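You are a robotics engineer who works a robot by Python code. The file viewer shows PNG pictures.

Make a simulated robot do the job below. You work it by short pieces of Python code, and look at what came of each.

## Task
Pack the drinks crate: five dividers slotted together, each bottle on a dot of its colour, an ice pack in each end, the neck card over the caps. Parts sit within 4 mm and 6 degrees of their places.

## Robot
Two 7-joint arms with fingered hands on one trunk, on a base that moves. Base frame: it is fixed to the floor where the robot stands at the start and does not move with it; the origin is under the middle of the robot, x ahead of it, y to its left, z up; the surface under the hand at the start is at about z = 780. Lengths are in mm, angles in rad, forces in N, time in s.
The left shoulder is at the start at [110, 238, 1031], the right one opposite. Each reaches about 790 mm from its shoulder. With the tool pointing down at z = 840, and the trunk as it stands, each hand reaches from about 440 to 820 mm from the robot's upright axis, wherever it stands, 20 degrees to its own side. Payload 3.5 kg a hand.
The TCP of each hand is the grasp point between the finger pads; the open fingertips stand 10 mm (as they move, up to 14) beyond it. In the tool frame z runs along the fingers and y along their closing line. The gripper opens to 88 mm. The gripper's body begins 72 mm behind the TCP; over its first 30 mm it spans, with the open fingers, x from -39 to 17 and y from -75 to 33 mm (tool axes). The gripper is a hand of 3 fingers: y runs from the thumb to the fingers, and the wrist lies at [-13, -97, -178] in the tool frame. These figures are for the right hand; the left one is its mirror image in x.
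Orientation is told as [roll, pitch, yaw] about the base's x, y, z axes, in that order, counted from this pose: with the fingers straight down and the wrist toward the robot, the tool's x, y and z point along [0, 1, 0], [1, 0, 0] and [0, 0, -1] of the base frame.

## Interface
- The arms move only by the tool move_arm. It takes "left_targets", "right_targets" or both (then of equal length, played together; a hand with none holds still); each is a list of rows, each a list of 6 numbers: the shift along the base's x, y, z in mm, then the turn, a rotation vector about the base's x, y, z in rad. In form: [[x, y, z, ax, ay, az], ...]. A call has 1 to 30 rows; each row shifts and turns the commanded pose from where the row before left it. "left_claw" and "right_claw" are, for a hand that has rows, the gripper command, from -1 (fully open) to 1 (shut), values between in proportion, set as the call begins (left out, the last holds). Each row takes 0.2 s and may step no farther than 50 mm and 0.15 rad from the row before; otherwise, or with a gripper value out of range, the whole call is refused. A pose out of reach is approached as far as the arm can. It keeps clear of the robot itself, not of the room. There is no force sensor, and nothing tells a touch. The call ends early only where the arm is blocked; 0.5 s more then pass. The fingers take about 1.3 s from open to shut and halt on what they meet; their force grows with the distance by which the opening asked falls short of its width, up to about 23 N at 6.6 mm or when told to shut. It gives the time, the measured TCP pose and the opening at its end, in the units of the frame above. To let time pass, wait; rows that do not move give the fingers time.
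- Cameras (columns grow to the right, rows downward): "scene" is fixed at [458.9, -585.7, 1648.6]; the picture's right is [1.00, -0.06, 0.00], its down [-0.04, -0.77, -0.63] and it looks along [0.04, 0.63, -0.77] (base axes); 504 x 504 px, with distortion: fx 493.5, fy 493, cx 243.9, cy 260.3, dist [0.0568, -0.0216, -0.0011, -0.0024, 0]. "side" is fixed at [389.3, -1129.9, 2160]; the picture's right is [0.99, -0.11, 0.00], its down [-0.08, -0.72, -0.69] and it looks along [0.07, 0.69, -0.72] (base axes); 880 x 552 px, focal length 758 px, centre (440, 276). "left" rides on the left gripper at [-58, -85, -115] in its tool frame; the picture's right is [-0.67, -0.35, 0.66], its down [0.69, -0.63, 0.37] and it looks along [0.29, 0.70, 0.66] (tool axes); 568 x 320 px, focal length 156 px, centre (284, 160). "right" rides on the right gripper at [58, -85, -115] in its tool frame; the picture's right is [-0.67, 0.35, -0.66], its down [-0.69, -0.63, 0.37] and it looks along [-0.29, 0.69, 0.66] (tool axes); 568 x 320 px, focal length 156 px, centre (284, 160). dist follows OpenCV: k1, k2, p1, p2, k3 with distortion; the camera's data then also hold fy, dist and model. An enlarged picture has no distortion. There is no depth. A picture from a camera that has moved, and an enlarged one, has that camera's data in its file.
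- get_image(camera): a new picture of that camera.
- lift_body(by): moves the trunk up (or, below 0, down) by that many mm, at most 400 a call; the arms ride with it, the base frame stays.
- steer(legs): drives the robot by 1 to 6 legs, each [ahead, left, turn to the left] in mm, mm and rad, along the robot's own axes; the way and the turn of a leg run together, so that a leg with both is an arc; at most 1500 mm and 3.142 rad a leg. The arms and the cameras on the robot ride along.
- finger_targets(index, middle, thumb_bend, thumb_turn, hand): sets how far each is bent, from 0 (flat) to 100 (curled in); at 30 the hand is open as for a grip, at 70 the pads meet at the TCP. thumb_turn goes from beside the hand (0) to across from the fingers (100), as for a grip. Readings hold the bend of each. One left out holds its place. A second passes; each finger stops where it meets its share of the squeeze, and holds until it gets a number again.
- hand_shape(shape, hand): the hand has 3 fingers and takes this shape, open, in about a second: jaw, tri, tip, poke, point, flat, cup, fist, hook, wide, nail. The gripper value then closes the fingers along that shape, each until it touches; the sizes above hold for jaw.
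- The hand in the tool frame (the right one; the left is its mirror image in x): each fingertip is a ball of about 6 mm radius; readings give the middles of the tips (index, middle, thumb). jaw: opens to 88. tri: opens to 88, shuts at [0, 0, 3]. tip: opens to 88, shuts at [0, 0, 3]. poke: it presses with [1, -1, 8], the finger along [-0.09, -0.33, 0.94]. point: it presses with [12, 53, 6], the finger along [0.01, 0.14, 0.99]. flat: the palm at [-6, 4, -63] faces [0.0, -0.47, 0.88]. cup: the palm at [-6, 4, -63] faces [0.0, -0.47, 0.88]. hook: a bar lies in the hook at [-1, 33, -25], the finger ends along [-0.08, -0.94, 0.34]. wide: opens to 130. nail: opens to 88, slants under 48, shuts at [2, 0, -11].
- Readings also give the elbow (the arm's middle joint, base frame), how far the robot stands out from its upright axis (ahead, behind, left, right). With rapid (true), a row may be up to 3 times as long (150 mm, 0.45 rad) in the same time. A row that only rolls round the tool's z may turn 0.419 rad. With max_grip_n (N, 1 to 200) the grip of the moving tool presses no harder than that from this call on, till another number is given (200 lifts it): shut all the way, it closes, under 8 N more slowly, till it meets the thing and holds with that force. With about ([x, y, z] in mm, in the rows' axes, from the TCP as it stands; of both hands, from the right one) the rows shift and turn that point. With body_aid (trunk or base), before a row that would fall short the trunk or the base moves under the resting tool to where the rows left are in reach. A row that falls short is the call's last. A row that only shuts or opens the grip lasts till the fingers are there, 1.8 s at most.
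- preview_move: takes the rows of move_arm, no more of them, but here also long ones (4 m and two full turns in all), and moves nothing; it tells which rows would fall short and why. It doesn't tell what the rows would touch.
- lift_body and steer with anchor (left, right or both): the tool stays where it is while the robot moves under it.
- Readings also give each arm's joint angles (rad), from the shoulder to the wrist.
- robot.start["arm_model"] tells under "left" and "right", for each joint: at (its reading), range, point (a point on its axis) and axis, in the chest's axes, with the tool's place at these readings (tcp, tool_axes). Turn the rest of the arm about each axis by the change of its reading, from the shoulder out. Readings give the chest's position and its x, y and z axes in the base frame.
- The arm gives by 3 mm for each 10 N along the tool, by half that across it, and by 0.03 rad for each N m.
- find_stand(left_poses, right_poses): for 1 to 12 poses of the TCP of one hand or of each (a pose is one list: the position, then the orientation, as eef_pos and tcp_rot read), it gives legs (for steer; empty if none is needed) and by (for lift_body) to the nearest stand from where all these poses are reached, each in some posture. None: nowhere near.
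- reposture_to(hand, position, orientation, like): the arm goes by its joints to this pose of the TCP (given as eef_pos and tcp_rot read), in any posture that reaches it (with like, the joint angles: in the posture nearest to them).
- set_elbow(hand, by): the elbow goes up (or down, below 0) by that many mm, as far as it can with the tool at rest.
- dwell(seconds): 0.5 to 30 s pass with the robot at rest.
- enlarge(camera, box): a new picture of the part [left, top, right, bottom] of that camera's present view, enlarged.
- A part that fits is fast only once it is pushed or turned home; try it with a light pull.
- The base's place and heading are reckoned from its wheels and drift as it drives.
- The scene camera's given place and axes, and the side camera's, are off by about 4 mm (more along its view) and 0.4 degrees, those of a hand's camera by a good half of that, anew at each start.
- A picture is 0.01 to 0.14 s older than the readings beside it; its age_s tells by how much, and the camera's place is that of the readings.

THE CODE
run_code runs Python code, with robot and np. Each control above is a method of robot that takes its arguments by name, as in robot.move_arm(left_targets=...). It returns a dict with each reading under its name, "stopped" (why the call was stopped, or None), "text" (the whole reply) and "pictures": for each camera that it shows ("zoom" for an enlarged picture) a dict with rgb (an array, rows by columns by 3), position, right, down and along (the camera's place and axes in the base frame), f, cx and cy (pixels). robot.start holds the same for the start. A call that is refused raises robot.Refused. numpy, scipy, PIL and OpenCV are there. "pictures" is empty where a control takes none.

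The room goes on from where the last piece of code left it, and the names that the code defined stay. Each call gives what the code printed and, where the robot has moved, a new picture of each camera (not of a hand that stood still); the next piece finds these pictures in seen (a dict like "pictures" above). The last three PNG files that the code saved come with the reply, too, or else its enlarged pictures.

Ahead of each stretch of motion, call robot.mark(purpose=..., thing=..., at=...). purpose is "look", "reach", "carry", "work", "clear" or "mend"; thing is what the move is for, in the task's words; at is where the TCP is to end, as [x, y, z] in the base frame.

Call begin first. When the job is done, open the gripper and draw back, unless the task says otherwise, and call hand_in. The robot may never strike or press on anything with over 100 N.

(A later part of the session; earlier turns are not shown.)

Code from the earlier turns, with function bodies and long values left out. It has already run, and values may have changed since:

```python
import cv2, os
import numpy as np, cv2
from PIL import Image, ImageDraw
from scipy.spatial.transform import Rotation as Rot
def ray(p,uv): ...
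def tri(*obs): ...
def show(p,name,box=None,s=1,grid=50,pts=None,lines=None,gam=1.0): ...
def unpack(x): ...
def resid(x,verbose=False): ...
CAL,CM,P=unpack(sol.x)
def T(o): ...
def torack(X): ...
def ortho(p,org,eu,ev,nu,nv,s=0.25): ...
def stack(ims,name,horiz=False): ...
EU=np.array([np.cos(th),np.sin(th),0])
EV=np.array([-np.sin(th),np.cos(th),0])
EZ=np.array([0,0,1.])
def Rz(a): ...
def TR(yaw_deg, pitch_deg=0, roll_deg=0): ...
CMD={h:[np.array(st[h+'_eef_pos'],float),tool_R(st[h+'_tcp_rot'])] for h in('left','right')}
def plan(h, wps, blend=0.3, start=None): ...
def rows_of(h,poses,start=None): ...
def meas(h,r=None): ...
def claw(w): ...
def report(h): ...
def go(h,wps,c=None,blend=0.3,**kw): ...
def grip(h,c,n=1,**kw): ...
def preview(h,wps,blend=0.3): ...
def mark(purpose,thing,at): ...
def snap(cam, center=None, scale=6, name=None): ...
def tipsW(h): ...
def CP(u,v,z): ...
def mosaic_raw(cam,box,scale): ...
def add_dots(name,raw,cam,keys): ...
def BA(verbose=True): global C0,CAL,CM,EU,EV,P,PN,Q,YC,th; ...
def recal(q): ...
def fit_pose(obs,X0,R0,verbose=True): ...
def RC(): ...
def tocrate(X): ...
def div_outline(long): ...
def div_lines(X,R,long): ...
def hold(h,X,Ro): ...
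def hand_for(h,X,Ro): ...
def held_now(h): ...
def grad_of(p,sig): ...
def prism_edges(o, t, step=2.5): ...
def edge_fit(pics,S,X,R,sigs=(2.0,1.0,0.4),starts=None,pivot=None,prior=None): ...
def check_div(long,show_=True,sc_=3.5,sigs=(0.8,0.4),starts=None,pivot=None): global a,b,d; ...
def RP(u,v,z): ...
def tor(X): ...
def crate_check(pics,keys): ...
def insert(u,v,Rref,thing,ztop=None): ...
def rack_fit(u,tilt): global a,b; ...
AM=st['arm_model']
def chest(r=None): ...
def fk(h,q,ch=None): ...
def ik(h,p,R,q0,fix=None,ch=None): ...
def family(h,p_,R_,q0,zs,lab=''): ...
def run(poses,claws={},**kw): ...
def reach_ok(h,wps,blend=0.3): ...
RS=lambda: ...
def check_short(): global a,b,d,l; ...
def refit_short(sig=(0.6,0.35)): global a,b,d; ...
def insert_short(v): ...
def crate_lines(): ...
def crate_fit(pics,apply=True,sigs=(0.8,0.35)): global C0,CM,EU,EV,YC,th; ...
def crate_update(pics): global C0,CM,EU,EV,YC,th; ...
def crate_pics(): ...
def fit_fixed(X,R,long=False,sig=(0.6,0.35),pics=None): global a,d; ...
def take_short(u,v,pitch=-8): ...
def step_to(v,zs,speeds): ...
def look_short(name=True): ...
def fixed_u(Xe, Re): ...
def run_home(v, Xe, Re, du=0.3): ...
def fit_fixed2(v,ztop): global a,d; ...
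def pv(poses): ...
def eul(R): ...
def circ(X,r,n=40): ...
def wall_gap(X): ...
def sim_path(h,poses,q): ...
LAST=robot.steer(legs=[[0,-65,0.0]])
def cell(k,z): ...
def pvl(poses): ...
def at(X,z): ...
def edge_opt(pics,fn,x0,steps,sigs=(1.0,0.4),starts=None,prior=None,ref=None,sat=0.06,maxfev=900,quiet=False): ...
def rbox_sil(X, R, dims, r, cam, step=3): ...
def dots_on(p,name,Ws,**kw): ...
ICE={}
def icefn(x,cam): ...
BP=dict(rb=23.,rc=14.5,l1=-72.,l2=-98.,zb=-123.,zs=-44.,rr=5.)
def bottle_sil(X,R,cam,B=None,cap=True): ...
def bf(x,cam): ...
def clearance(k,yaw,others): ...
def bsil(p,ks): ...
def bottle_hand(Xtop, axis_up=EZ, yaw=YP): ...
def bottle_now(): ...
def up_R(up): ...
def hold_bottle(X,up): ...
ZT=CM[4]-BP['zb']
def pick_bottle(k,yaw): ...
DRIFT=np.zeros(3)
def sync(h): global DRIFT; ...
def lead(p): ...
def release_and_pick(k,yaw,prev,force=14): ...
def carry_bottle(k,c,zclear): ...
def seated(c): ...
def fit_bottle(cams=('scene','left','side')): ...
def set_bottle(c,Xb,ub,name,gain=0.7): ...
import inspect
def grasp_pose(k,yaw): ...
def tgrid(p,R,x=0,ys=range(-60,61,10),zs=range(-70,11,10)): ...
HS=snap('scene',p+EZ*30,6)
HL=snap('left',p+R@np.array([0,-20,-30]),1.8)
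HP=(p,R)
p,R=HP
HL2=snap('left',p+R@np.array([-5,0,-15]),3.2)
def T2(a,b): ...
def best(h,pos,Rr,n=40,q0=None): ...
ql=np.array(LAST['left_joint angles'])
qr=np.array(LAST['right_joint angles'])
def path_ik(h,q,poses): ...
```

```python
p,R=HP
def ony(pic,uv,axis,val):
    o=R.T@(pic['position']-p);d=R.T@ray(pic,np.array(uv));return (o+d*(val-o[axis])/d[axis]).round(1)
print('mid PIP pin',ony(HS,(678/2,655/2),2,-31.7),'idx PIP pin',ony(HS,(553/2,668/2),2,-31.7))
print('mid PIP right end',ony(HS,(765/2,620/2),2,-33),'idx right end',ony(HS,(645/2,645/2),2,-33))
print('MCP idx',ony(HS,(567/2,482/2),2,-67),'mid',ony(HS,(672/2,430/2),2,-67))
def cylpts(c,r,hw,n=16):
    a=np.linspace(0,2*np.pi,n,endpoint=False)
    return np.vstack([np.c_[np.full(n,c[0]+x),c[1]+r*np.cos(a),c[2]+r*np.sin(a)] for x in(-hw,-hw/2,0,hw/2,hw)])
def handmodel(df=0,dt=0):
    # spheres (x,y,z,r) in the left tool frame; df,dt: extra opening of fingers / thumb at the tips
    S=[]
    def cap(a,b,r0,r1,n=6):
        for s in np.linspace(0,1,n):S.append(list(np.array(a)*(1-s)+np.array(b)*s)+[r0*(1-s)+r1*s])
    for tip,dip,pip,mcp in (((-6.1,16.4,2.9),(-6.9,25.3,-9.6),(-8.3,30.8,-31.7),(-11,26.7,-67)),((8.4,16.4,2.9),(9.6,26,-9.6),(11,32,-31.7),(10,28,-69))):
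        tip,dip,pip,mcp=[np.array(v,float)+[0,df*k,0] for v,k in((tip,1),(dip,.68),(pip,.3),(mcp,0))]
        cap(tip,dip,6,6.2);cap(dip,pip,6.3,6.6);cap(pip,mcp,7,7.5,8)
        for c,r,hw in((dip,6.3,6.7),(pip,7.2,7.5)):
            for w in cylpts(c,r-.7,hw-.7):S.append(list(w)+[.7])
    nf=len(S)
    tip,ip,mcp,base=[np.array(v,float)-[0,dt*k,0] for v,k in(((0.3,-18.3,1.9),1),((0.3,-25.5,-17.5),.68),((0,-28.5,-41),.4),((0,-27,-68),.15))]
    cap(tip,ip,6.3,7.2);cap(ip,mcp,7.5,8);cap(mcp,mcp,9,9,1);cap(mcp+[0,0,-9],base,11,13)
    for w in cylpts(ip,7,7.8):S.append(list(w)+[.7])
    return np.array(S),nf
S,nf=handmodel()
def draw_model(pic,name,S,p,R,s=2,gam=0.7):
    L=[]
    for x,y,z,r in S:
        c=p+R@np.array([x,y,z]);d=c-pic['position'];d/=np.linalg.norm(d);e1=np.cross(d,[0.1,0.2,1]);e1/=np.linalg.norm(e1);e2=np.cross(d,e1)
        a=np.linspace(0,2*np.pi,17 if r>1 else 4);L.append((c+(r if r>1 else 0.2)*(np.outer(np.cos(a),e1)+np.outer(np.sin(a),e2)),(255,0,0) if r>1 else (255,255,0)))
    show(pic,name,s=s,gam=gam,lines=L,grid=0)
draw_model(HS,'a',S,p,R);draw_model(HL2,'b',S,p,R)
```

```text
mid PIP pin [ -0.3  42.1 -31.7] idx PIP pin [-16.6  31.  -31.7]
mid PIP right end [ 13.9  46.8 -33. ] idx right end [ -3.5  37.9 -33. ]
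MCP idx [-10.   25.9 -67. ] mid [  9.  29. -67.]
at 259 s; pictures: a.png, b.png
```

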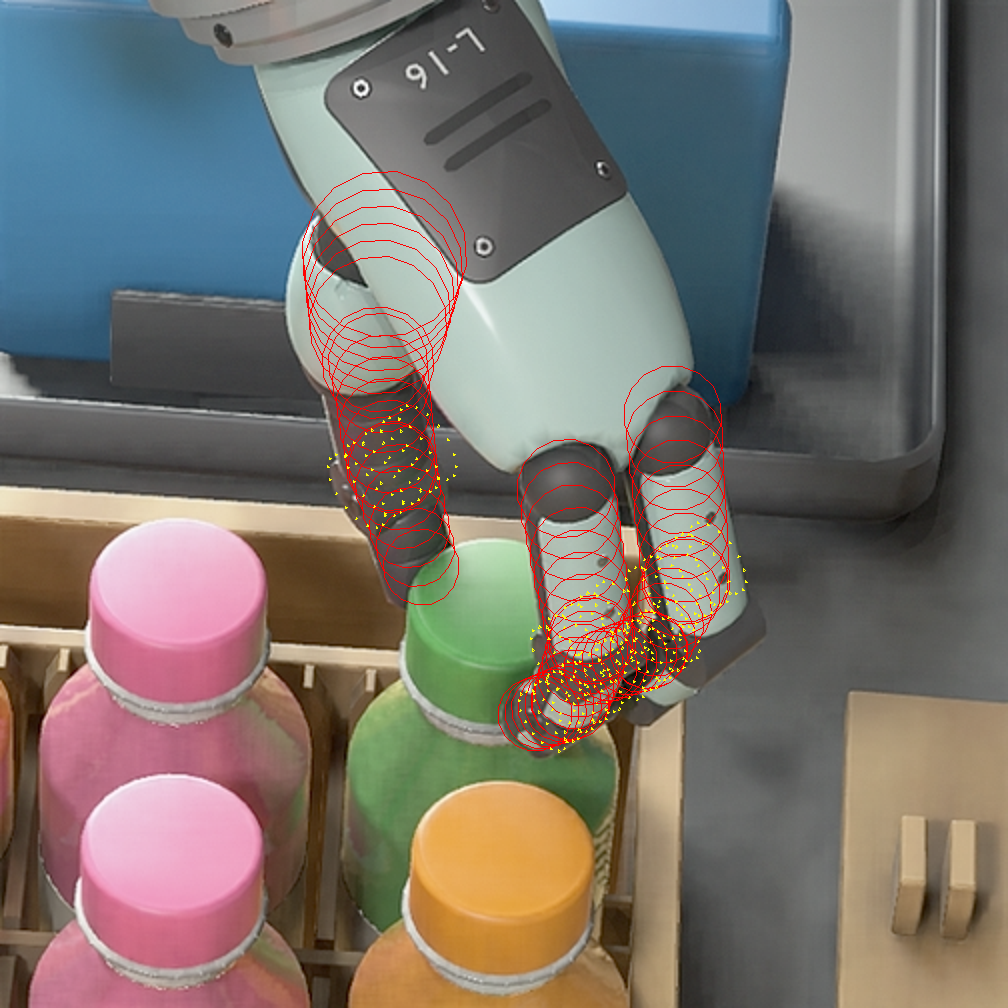

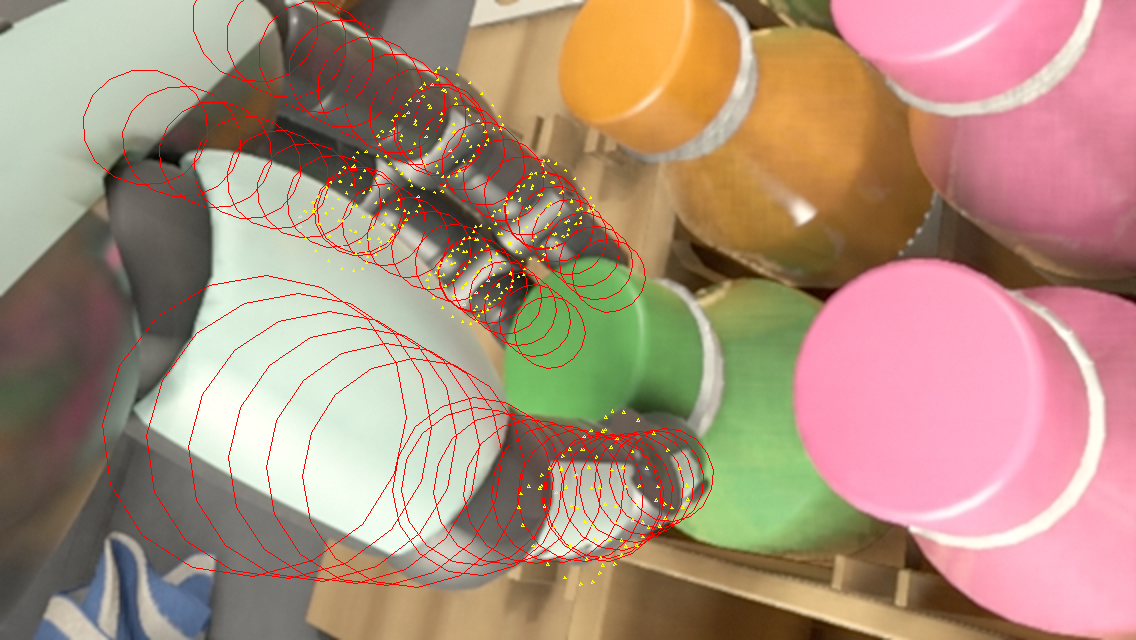

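```python
def handmodel(df=0,dt=0):
    S=[]
    def cap(a,b,r0,r1,n=6):
        for s in np.linspace(0,1,n):S.append(list(np.array(a)*(1-s)+np.array(b)*s)+[r0*(1-s)+r1*s])
    for tip,dip,pip,mcp in (((-6.1,16.4,2.9),(-6.9,25.6,-9.6),(-8.3,31.3,-31.7),(-10,26,-67)),((8.4,16.4,2.9),(8.6,30,-8),(8.4,39.5,-31),(9,29,-67))):
        tip,dip,pip,mcp=[np.array(v,float)+[0,df*k,0] for v,k in((tip,1),(dip,.68),(pip,.3),(mcp,0))]
        cap(tip,dip,5.7,6.0);cap(dip,pip,6.1,6.4);cap(pip,mcp,6.8,7.2,8)
        for c,r,hw in((dip,5.8,6.7),(pip,6.8,7.5)):
            for w in cylpts(c,r-.7,hw-.7):S.append(list(w)+[.7])
    nf=len(S)
    tip,ip,mcp,base=[np.array(v,float)-[0,dt*k,0] for v,k in(((0.3,-18.3,1.9),1),((0.3,-25,-16.5),.68),((0,-28.5,-41),.4),((-2,-22,-68),.15))]
    cap(tip,ip,6.2,7);cap(ip,mcp,7.2,7.8);cap(mcp,mcp,9,9,1);cap(mcp+[0,2,-9],base,11,14)
    for w in cylpts(ip,6,7.8):S.append(list(w)+[.7])
    return np.array(S),nf
S,nf=handmodel();draw_model(HS,'a',S,*HP);draw_model(HL2,'b',S,*HP)
print(BP)
prof=np.array([(0,0),(14.6,0),(14.6,-17),(15.7,-17),(15.7,-20),(13,-20),(13,-24),(23,-44),(23,-120)])
def d_prof(r,z):
    Pp=np.c_[r,z];best=np.full(len(r),1e9)
    for a,b in zip(prof[:-1],prof[1:]):
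        t=np.clip((Pp-a)@(b-a)/((b-a)@(b-a)),0,1);best=np.minimum(best,np.linalg.norm(Pp-a-t[:,None]*(b-a),axis=1))
    inside=(z<0)&(r<np.interp(-z,-prof[1:,1]+np.arange(8)*1e-3,prof[1:,0]))
    return np.where(inside,-best,best)
def room(pos,Rr,S,end,dzs=(0,4,8,14,20,28)):
    W=pos+S[:,:3]@Rr.T;C=np.array([tocrate(w) for w in W]);m=1e9
    for dz in dzs:
        for u in(-53,0,53):
            for v in (79.5,26.5):
                m=min(m,np.min(d_prof(np.hypot(C[:,0]-u,C[:,1]-end*v),C[:,2]+dz-ZT)-S[:,3]))
    return m,np.min(C[:,2]-S[:,3])-CM[7]
Sg,_=handmodel(df=-0.9+2,dt=-2.8+2)
for end,lab in((-1,'thumb inside'),(1,'fingers inside')):
    print(lab)
    for u0 in(0,-10,-18,-26.5):
        for ro in(0,-20,-35,-50):
            out=[]
            for pi in((-5,0,5,10) if end<0 else(0,-8,-15,-20)):
                Rr=TR(-98.14,pi,ro);pos=CP(u0,end*121,878)-Rr@np.array([0.7,0,2.5])
                out.append('%5.1f/%4.1f'%room(pos,Rr,Sg,end))
            print(u0,ro,out)
print(tocrate(CP(0,0,0)+TR(-98.14,0,-30)@np.array([0,0,-100])))
```

```text
{'rb': np.float64(23.071960818685916), 'rc': 14.6, 'l1': -67.2, 'l2': -95.0, 'zb': -123.6, 'zs': -44.0, 'rr': np.float64(5.823985867343127)}
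thumb inside
0 0 ['-10.2/ 7.4', ' -7.3/ 8.4', ' -4.0/ 6.9', ' -1.1/ 5.4']
0 -20 [' -6.2/ 7.4', ' -4.7/ 5.8', ' -2.4/ 4.3', ' -0.6/ 2.8']
0 -35 [' -5.0/ 5.6', ' -3.5/ 4.1', ' -1.8/ 2.6', '  0.1/ 1.1']
0 -50 [' -9.3/ 4.2', ' -6.2/ 2.7', ' -2.7/ 1.2', '  0.5/-0.3']
-10 0 [' -6.2/ 7.4', ' -4.0/ 8.4', ' -2.2/ 6.9', ' -0.3/ 5.4']
-10 -20 ['-10.0/ 7.4', ' -7.3/ 5.8', ' -4.4/ 4.3', ' -1.4/ 2.8']
-10 -35 [' -7.2/ 5.6', ' -5.8/ 4.1', ' -4.3/ 2.6', ' -2.1/ 1.1']
-10 -50 [' -6.3/ 4.2', ' -5.3/ 2.7', ' -4.2/ 1.2', ' -2.8/-0.3']
-18 0 [' -1.9/ 7.4', ' -0.8/ 8.4', '  1.3/ 6.9', '  2.9/ 5.4']
-18 -20 [' -8.1/ 7.4', ' -5.8/ 5.8', ' -3.1/ 4.3', ' -0.4/ 2.8']
-18 -35 ['-10.3/ 5.6', ' -7.8/ 4.1', ' -4.9/ 2.6', ' -2.1/ 1.1']
-18 -50 [' -8.2/ 4.2', ' -6.7/ 2.7', ' -5.2/ 1.2', ' -3.0/-0.3']
-26.5 0 ['  4.2/ 7.4', '  5.2/ 8.4', '  6.3/ 6.9', '  8.0/ 5.4']
-26.5 -20 [' -4.7/ 7.4', ' -2.1/ 5.8', '  1.1/ 4.3', '  3.5/ 2.8']
-26.5 -35 [' -9.9/ 5.6', ' -7.4/ 4.1', ' -4.6/ 2.6', ' -1.4/ 1.1']
-26.5 -50 ['-10.9/ 4.2', ' -8.8/ 2.7', ' -6.5/ 1.2', ' -3.8/-0.3']
fingers inside
0 0 ['-11.8/ 8.4', ' -9.0/ 6.5', ' -5.9/ 4.4', ' -4.0/ 2.9']
0 -20 [' -9.7/ 5.8', ' -6.5/ 6.6', ' -5.0/ 4.5', ' -3.6/ 3.0']
0 -35 [' -6.9/ 4.1', ' -5.6/ 6.6', ' -4.4/ 4.5', ' -3.2/ 3.0']
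0 -50 ['-11.5/ 2.7', ' -7.9/ 5.2', ' -4.1/ 4.5', ' -3.4/ 3.0']
-10 0 ['-15.1/ 8.4', '-11.6/ 6.5', ' -7.8/ 4.4', ' -4.7/ 2.9']
-10 -20 ['-13.1/ 5.8', '-10.7/ 6.6', ' -7.8/ 4.5', ' -6.2/ 3.0']
-10 -35 ['-10.7/ 4.1', ' -9.2/ 6.6', ' -7.8/ 4.5', ' -6.5/ 3.0']
-10 -50 ['-12.3/ 2.7', '-10.6/ 5.2', ' -8.6/ 4.5', ' -7.5/ 3.0']
-18 0 ['-10.1/ 8.4', ' -7.2/ 6.5', ' -5.0/ 4.4', ' -3.5/ 2.9']
-18 -20 ['-16.2/ 5.8', '-12.1/ 6.6', ' -8.9/ 4.5', ' -6.3/ 3.0']
-18 -35 ['-15.1/ 4.1', '-12.8/ 6.6', '-10.1/ 4.5', ' -7.9/ 3.0']
-18 -50 ['-13.6/ 2.7', '-12.2/ 5.2', '-10.6/ 4.5', ' -9.1/ 3.0']
-26.5 0 [' -3.3/ 8.4', ' -1.9/ 6.5', ' -0.6/ 4.4', '  0.9/ 2.9']
-26.5 -20 ['-12.3/ 5.8', ' -9.1/ 6.6', ' -6.4/ 4.5', ' -3.4/ 3.0']
-26.5 -35 ['-18.1/ 4.1', '-13.5/ 6.6', '-10.5/ 4.5', ' -8.1/ 3.0']
-26.5 -50 ['-17.4/ 2.7', '-15.5/ 5.2', '-13.2/ 4.5', '-11.1/ 3.0']
[50.   0.  86.6]
at 259 s; pictures: a.png, b.png
```

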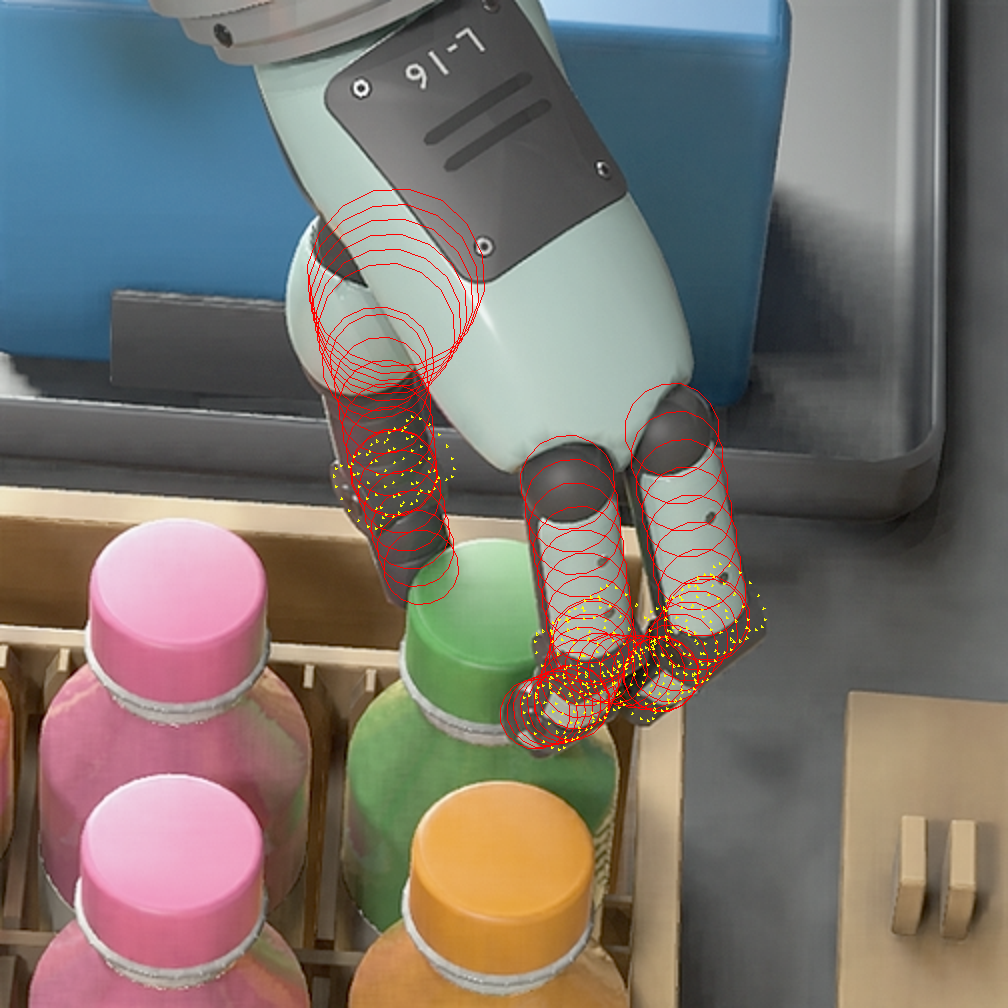

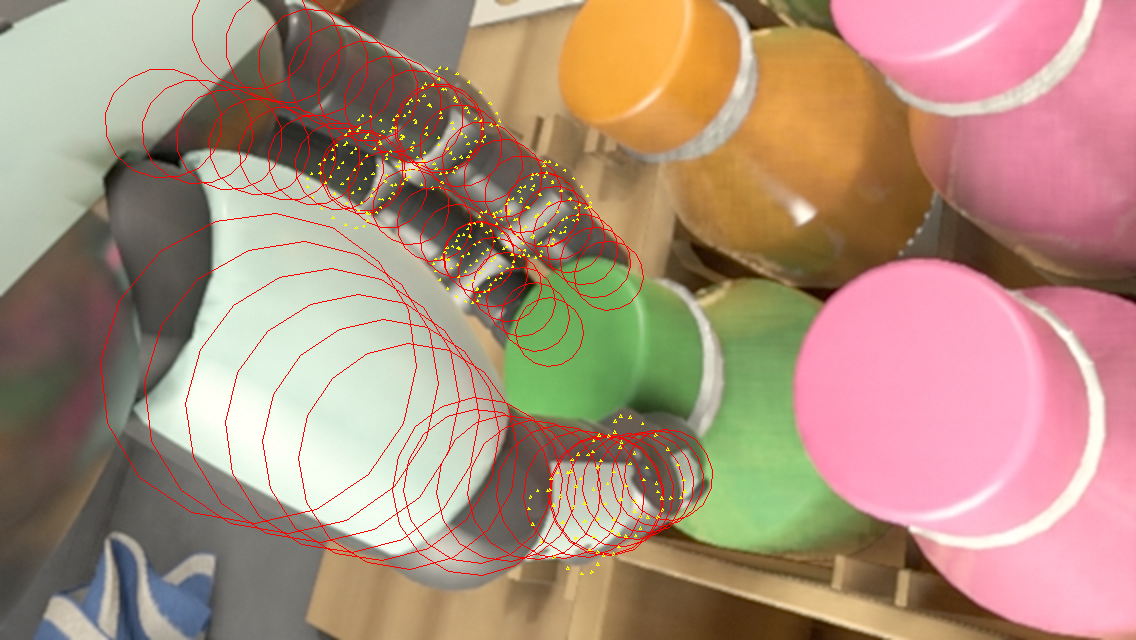

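```python
def tocr(W): return np.c_[(W-CP(0,0,0))@EU,(W-CP(0,0,0))@EV,W[:,2]]
def room(pos,Rr,S,end,dzs=(0,5,12,20,28)):
    C=tocr(pos+S[:,:3]@Rr.T);m=1e9
    for dz in dzs:
        for u in(-53,0,53):
            m=min(m,np.min(d_prof(np.hypot(C[:,0]-u,C[:,1]-end*79.5),C[:,2]+dz-ZT)-S[:,3]))
    return m,np.min(C[:,2]-S[:,3])-CM[7]
for end,lab in((-1,'thumb inside'),(1,'fingers inside')):
    print(lab)
    for u0 in(0,-6,-12,-18,-23,-26.5):
        for ro in(0,10,20,30,40):
            out=[]
            for pi in((-5,0,5,10) if end<0 else(0,-8,-15,-20)):
                Rr=TR(-98.14,pi,ro);pos=CP(u0,end*121,879)-Rr@np.array([0.7,0,2.5])
                out.append('%5.1f/%4.1f'%room(pos,Rr,Sg,end))
            print(u0,ro,out)
```

```text
thumb inside
0 0 [' -9.7/ 8.4', ' -7.2/ 9.4', ' -3.9/ 7.9', ' -1.1/ 6.4']
0 10 [' -8.5/ 8.3', ' -6.0/ 8.3', ' -3.1/ 6.8', ' -0.8/ 5.3']
0 20 [' -5.9/ 8.2', ' -4.2/ 7.1', ' -2.4/ 5.6', ' -0.3/ 4.1']
0 30 [' -5.4/ 7.6', ' -3.8/ 6.1', ' -2.0/ 4.6', ' -0.1/ 3.1']
0 40 [' -4.0/ 6.7', ' -2.7/ 5.2', ' -1.2/ 3.7', '  0.5/ 2.2']
-6 0 [' -8.5/ 8.4', ' -5.9/ 9.4', ' -2.7/ 7.9', ' -0.4/ 6.4']
-6 10 [' -5.7/ 8.3', ' -4.1/ 8.3', ' -2.2/ 6.8', ' -0.2/ 5.3']
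-6 20 [' -4.4/ 8.2', ' -2.9/ 7.1', ' -1.3/ 5.6', '  0.6/ 4.1']
-6 30 [' -2.7/ 7.6', ' -1.3/ 6.1', '  0.1/ 4.6', '  1.8/ 3.1']
-6 40 [' -6.1/ 6.7', ' -2.7/ 5.2', '  0.8/ 3.7', '  2.0/ 2.2']
-12 0 [' -4.8/ 8.4', ' -3.3/ 9.4', ' -1.7/ 7.9', '  0.2/ 6.4']
-12 10 [' -2.9/ 8.3', ' -1.7/ 8.3', ' -0.1/ 6.8', '  1.6/ 5.3']
-12 20 [' -1.5/ 8.2', ' -0.1/ 7.1', '  1.7/ 5.6', '  3.3/ 4.1']
-12 30 [' -2.2/ 7.6', '  0.2/ 6.1', '  3.1/ 4.6', '  4.0/ 3.1']
-12 40 [' -7.2/ 6.7', ' -5.3/ 5.2', ' -2.8/ 3.7', '  0.4/ 2.2']
-18 0 [' -1.4/ 8.4', ' -0.4/ 9.4', '  1.3/ 7.9', '  2.9/ 6.4']
-18 10 ['  0.5/ 8.3', '  1.8/ 8.3', '  3.5/ 6.8', '  5.0/ 5.3']
-18 20 [' -0.4/ 8.2', '  2.6/ 7.1', '  5.7/ 5.6', '  6.9/ 4.1']
-18 30 [' -6.9/ 7.6', ' -3.5/ 6.1', ' -0.1/ 4.6', '  3.4/ 3.1']
-18 40 ['-11.2/ 6.7', ' -8.8/ 5.2', ' -5.5/ 3.7', ' -1.9/ 2.2']
-23 0 ['  1.9/ 8.4', '  3.0/ 9.4', '  4.8/ 7.9', '  6.2/ 6.4']
-23 10 ['  2.4/ 8.3', '  5.2/ 8.3', '  6.7/ 6.8', '  8.3/ 5.3']
-23 20 [' -3.5/ 8.2', ' -0.3/ 7.1', '  2.7/ 5.6', '  5.4/ 4.1']
-23 30 [' -7.6/ 7.6', ' -5.0/ 6.1', ' -2.1/ 4.6', '  1.3/ 3.1']
-23 40 ['-12.1/ 6.7', ' -9.5/ 5.2', ' -6.5/ 3.7', ' -2.7/ 2.2']
-26.5 0 ['  4.2/ 8.4', '  5.2/ 9.4', '  6.7/ 7.9', '  8.2/ 6.4']
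-26.5 10 ['  0.0/ 8.3', '  2.5/ 8.3', '  4.0/ 6.8', '  5.7/ 5.3']
-26.5 20 [' -5.5/ 8.2', ' -2.6/ 7.1', '  0.6/ 5.6', '  3.2/ 4.1']
-26.5 30 [' -9.2/ 7.6', ' -6.7/ 6.1', ' -3.5/ 4.6', '  0.0/ 3.1']
-26.5 40 ['-12.1/ 6.7', ' -9.5/ 5.2', ' -6.4/ 3.7', ' -2.7/ 2.2']
fingers inside
0 0 ['-11.5/ 9.4', ' -9.0/ 7.5', ' -5.9/ 5.4', ' -4.0/ 3.9']
0 10 ['-14.4/ 8.3', ' -9.6/ 7.4', ' -6.5/ 5.3', ' -4.1/ 3.8']
0 20 ['-14.2/ 7.1', '-10.4/ 7.3', ' -7.0/ 5.2', ' -4.4/ 3.8']
0 30 ['-13.3/ 6.1', '-10.0/ 7.2', ' -6.8/ 5.1', ' -4.2/ 3.7']
0 40 ['-11.1/ 5.2', ' -8.6/ 7.1', ' -5.9/ 5.0', ' -3.8/ 3.5']
-6 0 ['-15.3/ 9.4', '-10.6/ 7.5', ' -7.3/ 5.4', ' -4.8/ 3.9']
-6 10 ['-14.4/ 8.3', '-10.3/ 7.4', ' -7.0/ 5.3', ' -4.4/ 3.8']
-6 20 ['-12.1/ 7.1', ' -9.3/ 7.3', ' -6.0/ 5.2', ' -3.7/ 3.8']
-6 30 [' -9.6/ 6.1', ' -7.3/ 7.2', ' -4.9/ 5.1', ' -3.1/ 3.7']
-6 40 [' -9.3/ 5.2', ' -6.7/ 7.1', ' -4.1/ 5.0', ' -2.3/ 3.5']
-12 0 ['-14.1/ 9.4', '-10.6/ 7.5', ' -6.8/ 5.4', ' -4.4/ 3.9']
-12 10 ['-10.8/ 8.3', ' -8.3/ 7.4', ' -5.2/ 5.3', ' -3.4/ 3.8']
-12 20 [' -9.1/ 7.1', ' -6.9/ 7.3', ' -4.6/ 5.2', ' -2.6/ 3.8']
-12 30 [' -7.9/ 6.1', ' -5.9/ 7.2', ' -3.5/ 5.1', ' -1.5/ 3.7']
-12 40 [' -8.9/ 5.2', ' -6.4/ 7.1', ' -3.8/ 5.0', ' -1.9/ 3.5']
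-18 0 ['-10.1/ 9.4', ' -7.2/ 7.5', ' -5.0/ 5.4', ' -3.5/ 3.9']
-18 10 [' -7.0/ 8.3', ' -5.5/ 7.4', ' -3.7/ 5.3', ' -2.1/ 3.8']
-18 20 [' -6.0/ 7.1', ' -4.0/ 7.3', ' -2.1/ 5.2', ' -0.5/ 3.8']
-18 30 ['-10.1/ 6.1', ' -7.0/ 7.2', ' -3.4/ 5.1', ' -1.0/ 3.7']
-18 40 ['-11.4/ 5.2', ' -8.9/ 7.1', ' -6.0/ 5.0', ' -3.7/ 3.5']
-23 0 [' -6.6/ 9.4', ' -3.7/ 7.5', ' -2.2/ 5.4', ' -0.9/ 3.9']
-23 10 [' -5.4/ 8.3', ' -2.1/ 7.4', ' -0.6/ 5.3', '  0.8/ 3.8']
-23 20 [' -9.3/ 7.1', ' -5.0/ 7.3', ' -1.7/ 5.2', '  1.0/ 3.8']
-23 30 ['-11.5/ 6.1', ' -8.0/ 7.2', ' -4.7/ 5.1', ' -2.1/ 3.7']
-23 40 ['-11.5/ 5.2', ' -8.5/ 7.1', ' -5.8/ 5.0', ' -3.7/ 3.5']
-26.5 0 [' -3.3/ 9.4', ' -1.7/ 7.5', ' -0.3/ 5.4', '  1.5/ 3.9']
-26.5 10 [' -7.3/ 8.3', ' -2.6/ 7.4', '  1.0/ 5.3', '  2.7/ 3.8']
-26.5 20 [' -9.7/ 7.1', ' -6.1/ 7.3', ' -2.6/ 5.2', '  0.3/ 3.8']
-26.5 30 ['-11.4/ 6.1', ' -7.7/ 7.2', ' -4.3/ 5.1', ' -1.7/ 3.7']
-26.5 40 ['-11.5/ 5.2', ' -8.2/ 7.1', ' -5.0/ 5.0', ' -2.7/ 3.5']
at 259 s; pictures: none, as the robot has not moved
```

```python
def ice_grasp(k,u0,yaw_off=-90,pitch=0,depth=12.5,h='left'):
    x=ICE[k];Ri=Rz(x[3]);Rg=TR(np.degrees(x[3])+yaw_off,pitch)
    return x[:3]+Ri[:,0]*u0-EZ*depth-Rg@np.array([0.7 if h=='left' else -0.7,0,2.5]),Rg
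print(DRIFT)
p0=CMD['left'][0].copy()
for u0 in(-26,26):
    g,Rg=ice_grasp(0,u0);Rp=TR(-98.14)
    e=CP(u0,-121,879)
    wps=[(p0+EZ*35,None,140),(g+EZ*55,Rg,200),(g,None,90),(g+EZ*143,None,150),(e+EZ*139,Rp,200),(e,None,100)]
    print(u0,g,reach_ok('left',wps),lead(g),lead(e))
    q=ql.copy()
    for pos,Rr in plan('left',wps): q,er=ik('left',pos,Rr,q,fix=lambda q,pts:0.05*(pts[3][2]-1080))
    print(q)
```

```text
[0.78 1.43 0.97]
-26 [532.17 209.91 874.69] True [0.39 1.48 0.96] [0.61 1.17 1.1 ]
[ 1.92  0.54 -1.39  1.62  2.13 -1.   -0.04]
26 [583.53 201.78 874.69] True [0.38 1.5  1.06] [0.83 1.12 1.18]
[ 1.95  0.47 -1.42  1.36  2.32 -1.05 -0.27]
at 259 s; pictures: scene, side
```

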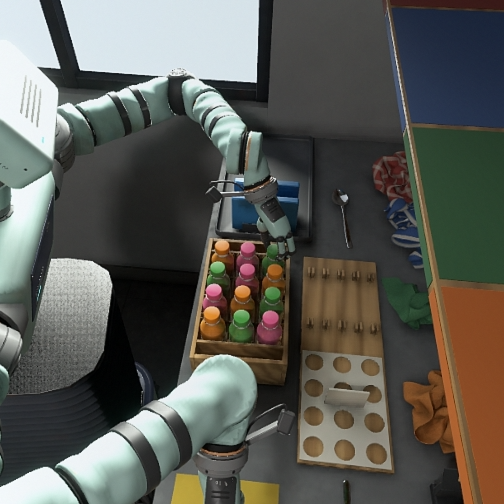

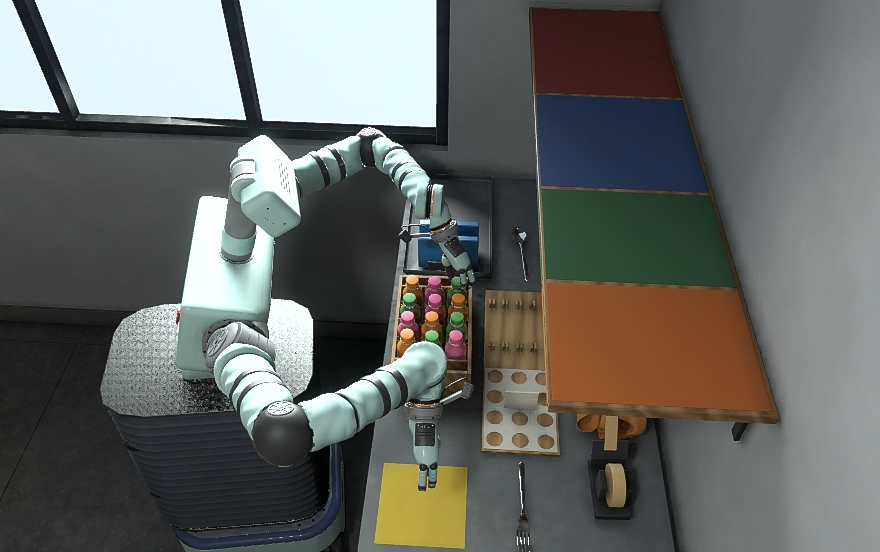

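```python
p0=CMD['left'][0].copy()
mark('clear','green bottle',p0+EZ*36)
grip('left',claw(40));sync('left');p0=CMD['left'][0].copy()
g,Rg=ice_grasp(0,-25);ga=g+lead(g)
wps=[(p0+EZ*38,None,140),(ga+EZ*55,Rg,220),(ga+EZ*22,None,120),(ga,None,70)]
assert reach_ok('left',wps)
mark('reach','ice pack',g)
r=go('left',wps);sync('left')
print(meas('left')[0]-g,r['left_joint angles'],'elbow gap',round(wall_gap(r['left_elbow'])))
def ice_pics(X,h='left'): return [snap('scene',X-EZ*40,3.5),snap(h,X-EZ*35,1.3),snap('side',X-EZ*40,5)]
pics=ice_pics(ICE[0][:3])
dots_on(pics[0],'a',[icefn(ICE[k],pics[0]['position']) for k in(0,1)],s=1.6,grid=0,gam=0.8)
dots_on(pics[1],'b',[icefn(ICE[k],pics[1]['position']) for k in(0,1)],s=1.8,grid=0,gam=0.8)
```

```text
left t 260.4 stopped None pos [560.1  31.1 905.6] err [-1.08 -1.35  0.27] rot err deg [ 0.06  0.07 -0.33] open 39.4 elbow [381.7, 371.8, 1047.3]
left t 263.9 stopped None pos [532.6 209.2 875.3] err [ 0.09 -0.67 -0.56] rot err deg [-0.14  0.2   0.21] open 39.8 elbow [311.7, 450.5, 1015.6]
[-0.56 -0.55  0.61] [1.274, 1.251, -0.777, 1.635, 2.581, -1.688, -0.576] elbow gap 166
at 264 s; pictures: scene, left, side, a.png, b.png
```

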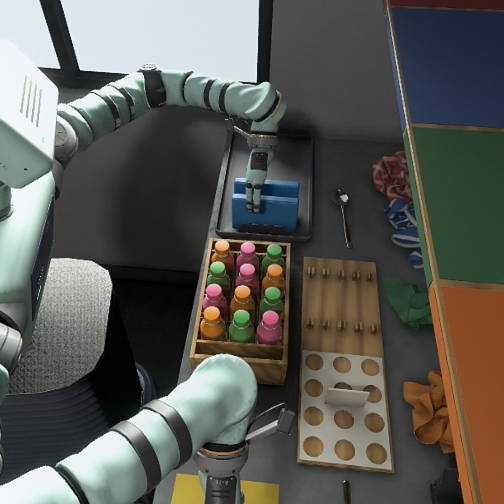

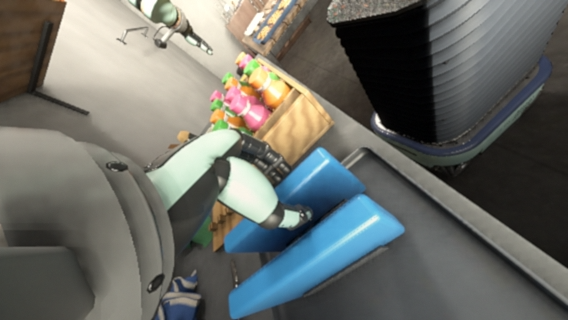

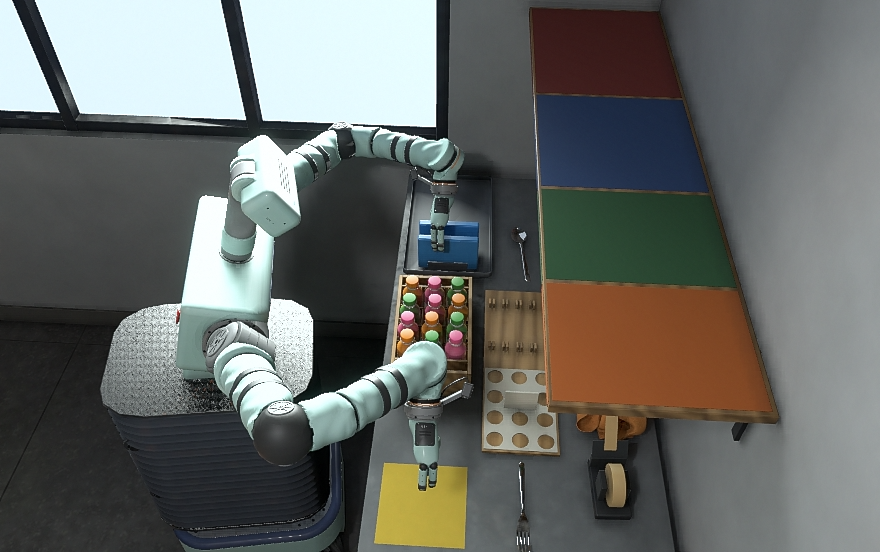

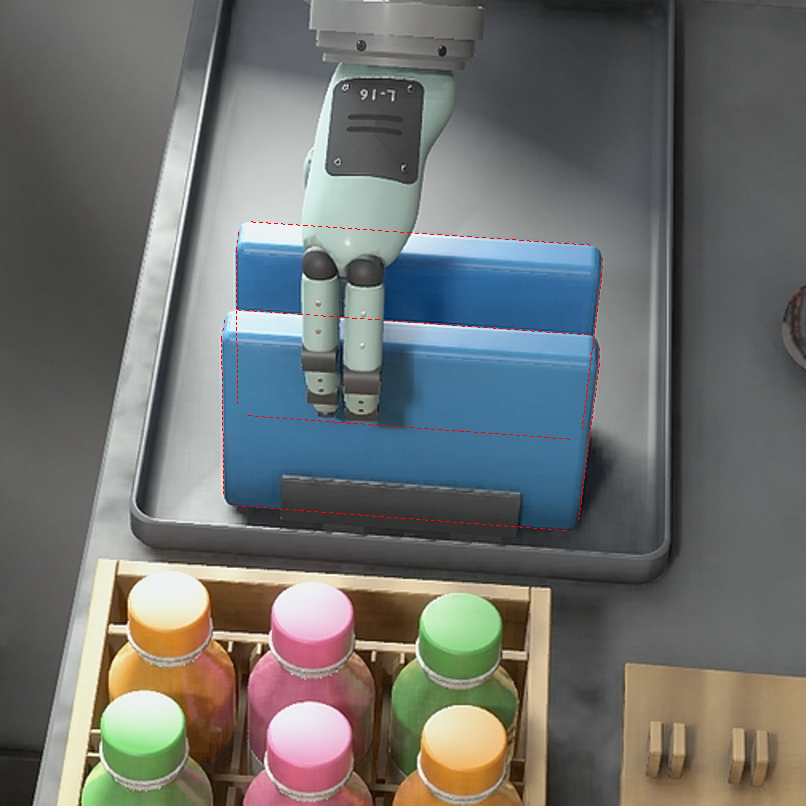

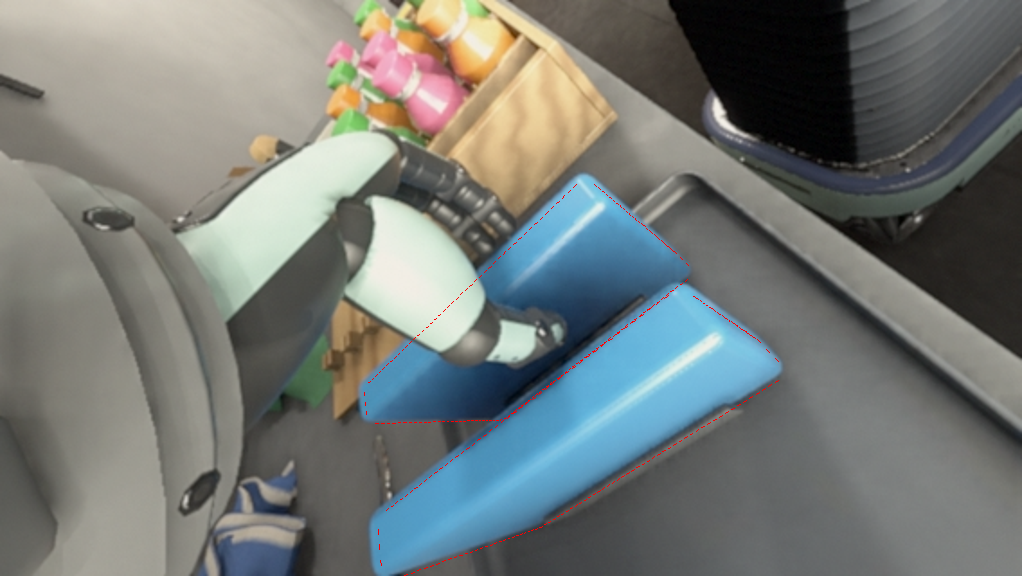

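```python
r=grip('left',1.0,max_grip_n=200);print(r['left_fingertips']);sync('left')
hold('left',ICE[0][:3],Rz(ICE[0][3]))
g=CMD['left'][0].copy()
mark('carry','ice pack',CP(-25,-121,879))
r=go('left',[(g+EZ*8,None,50),(g+EZ*36,None,100)]);print(r['left_fingertips'])
IDIM=np.array([150,20,100.]);IR=5.6
def fit_ice(h='left',spread=True):
    X,Ro=held_now(h);pics=ice_pics(X,h)
    def pose(x): return X+x[:3],Rot.from_rotvec(Ro@x[3:6]).as_matrix()@Ro
    def fn(x,cam): return rbox_sil(*pose(x),IDIM,IR,cam)
    starts=[[0,0,0,a_,b_,c_] for a_ in(-8,-4,0,4,8) for b_ in(-6,-3,0,3,6) for c_ in (-3,0,3)]
    x,sc_=edge_opt(pics,fn,np.zeros(6),[1,1,1,.01,.01,.01],sigs=(1.5,0.5),starts=starts,ref=X-EZ*40,sat=0.08,prior=[2,2,2,6,6,4])
    Xx,Rr=pose(x)
    for p_,nm in zip(pics[:2],'ab'):
        dots_on(p_,'t'+nm,[fn(x,p_['position'])],s=1.3 if nm=='a' else 1.4,lines=crate_lines(),gam=0.8,grid=0)
    stack([Image.open('ta.png'),Image.open('tb.png')],'a',True);os.remove('ta.png');os.remove('tb.png')
    print('pack top',tocrate(Xx),'foot',tocrate(Xx-Rr[:,2]*100),'turn in crate axes',np.degrees(Rot.from_matrix(RC().T@Rr).as_rotvec()),'change',x[:3],np.degrees(x[3:]))
    return Xx,Rr
Xi,Ri=fit_ice()
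```

```text
left t 265.4 stopped None pos [532.9 209.3 875.2] err [ 0.3  0.1 -0.1] rot err deg [0. 0. 0.] open 17.6 elbow [311.7, 450.5, 1015.6]
[[-5.2, 12.6, 3.2], [9.2, 12.5, 3.2], [-1.2, -15.0, 1.9]]
left t 266.5 stopped None pos [533.6 210.2 910.8] err [ 0.7  0.9 -0.4] rot err deg [ 0.01  0.06 -0.  ] open 13.9 elbow [313.3, 447.8, 1031.5]
[[-6.5, 11.9, 3.5], [9.2, 12.5, 3.2], [0.3, -14.0, 1.9]]
score [-1.571, -1.567] [ 0.5  -1.86 -0.51 -1.1  12.33 -1.77]
pack top [ 27.35 250.68 919.76] foot [ 14.93 249.87 820.53] turn in crate axes [-0.58  7.13 -1.86] change [ 0.5  -1.86 -0.51] [-0.63  7.07 -1.02]
at 267 s; pictures: scene, left, side, a.png
```

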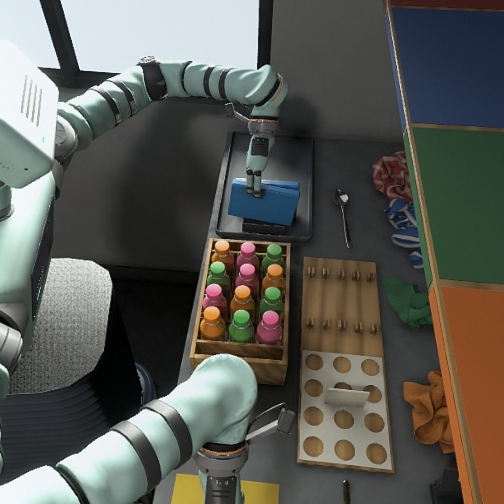

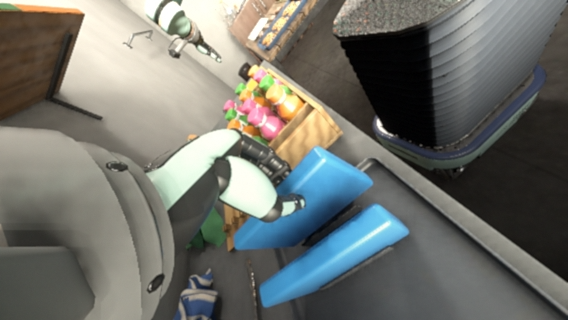

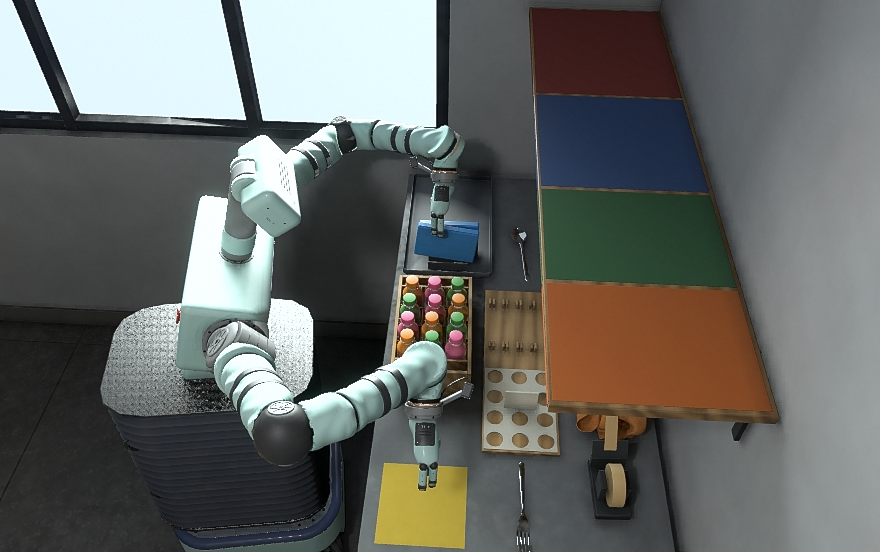

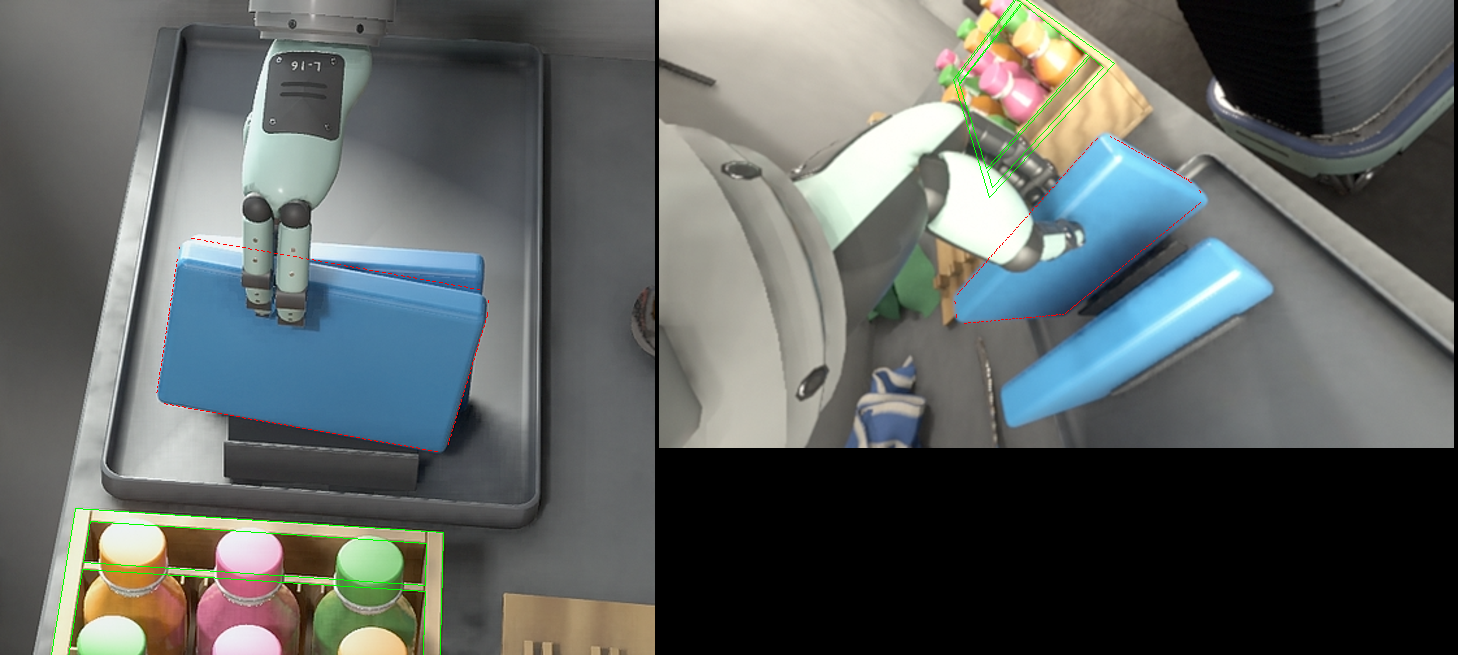

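```python
hold('left',Xi,Ri)
Xi2,Ri2=fit_ice()
r=robot.dwell(seconds=2);print(r['left_fingertips'],r['text'][:200])
Xi3,Ri3=fit_ice()
p,R=meas('left');print([Ri3.T@(p+R@np.array(t)-Xi3) for t in r['left_fingertips']])
```

```text
score [-1.959, -1.959] [-0.53 -1.44 -1.55  3.37 -0.15 -0.33]
pack top [ 27.02 249.17 918.21] foot [ 14.87 251.73 818.99] turn in crate axes [ 1.34  7.01 -2.17] change [-0.53 -1.44 -1.55] [ 1.93 -0.09 -0.19]
[[-5.3, 11.8, 3.1], [9.9, 13.5, 2.5], [0.3, -14.0, 1.9]] time: 268.5
left_eef_pos: [533.7, 210.3, 910.3]
left_tcp_rot: [-0.004, -0.005, -1.724]
left_opening: 13.5
left_shape: jaw
left_bend: [65.0, 64.0, 62.0, 100.0]
left_fingertips: [[-5.3, 11.8, 3.1], [9.9
score [-1.965, -1.965] [-0.02 -0.5  -1.77  2.   -0.92  2.34]
pack top [ 27.4  250.18 917.99] foot [ 15.93 251.36 818.66] turn in crate axes [ 0.64  6.59 -0.59] change [-0.02 -0.5  -1.77] [ 1.15 -0.53  1.34]
[array([-30.67, -10.04, -13.74]), array([-15.63, -11.74, -11.44]), array([-25.19,  15.77, -12.28])]
at 269 s; pictures: scene, side, a.png
```

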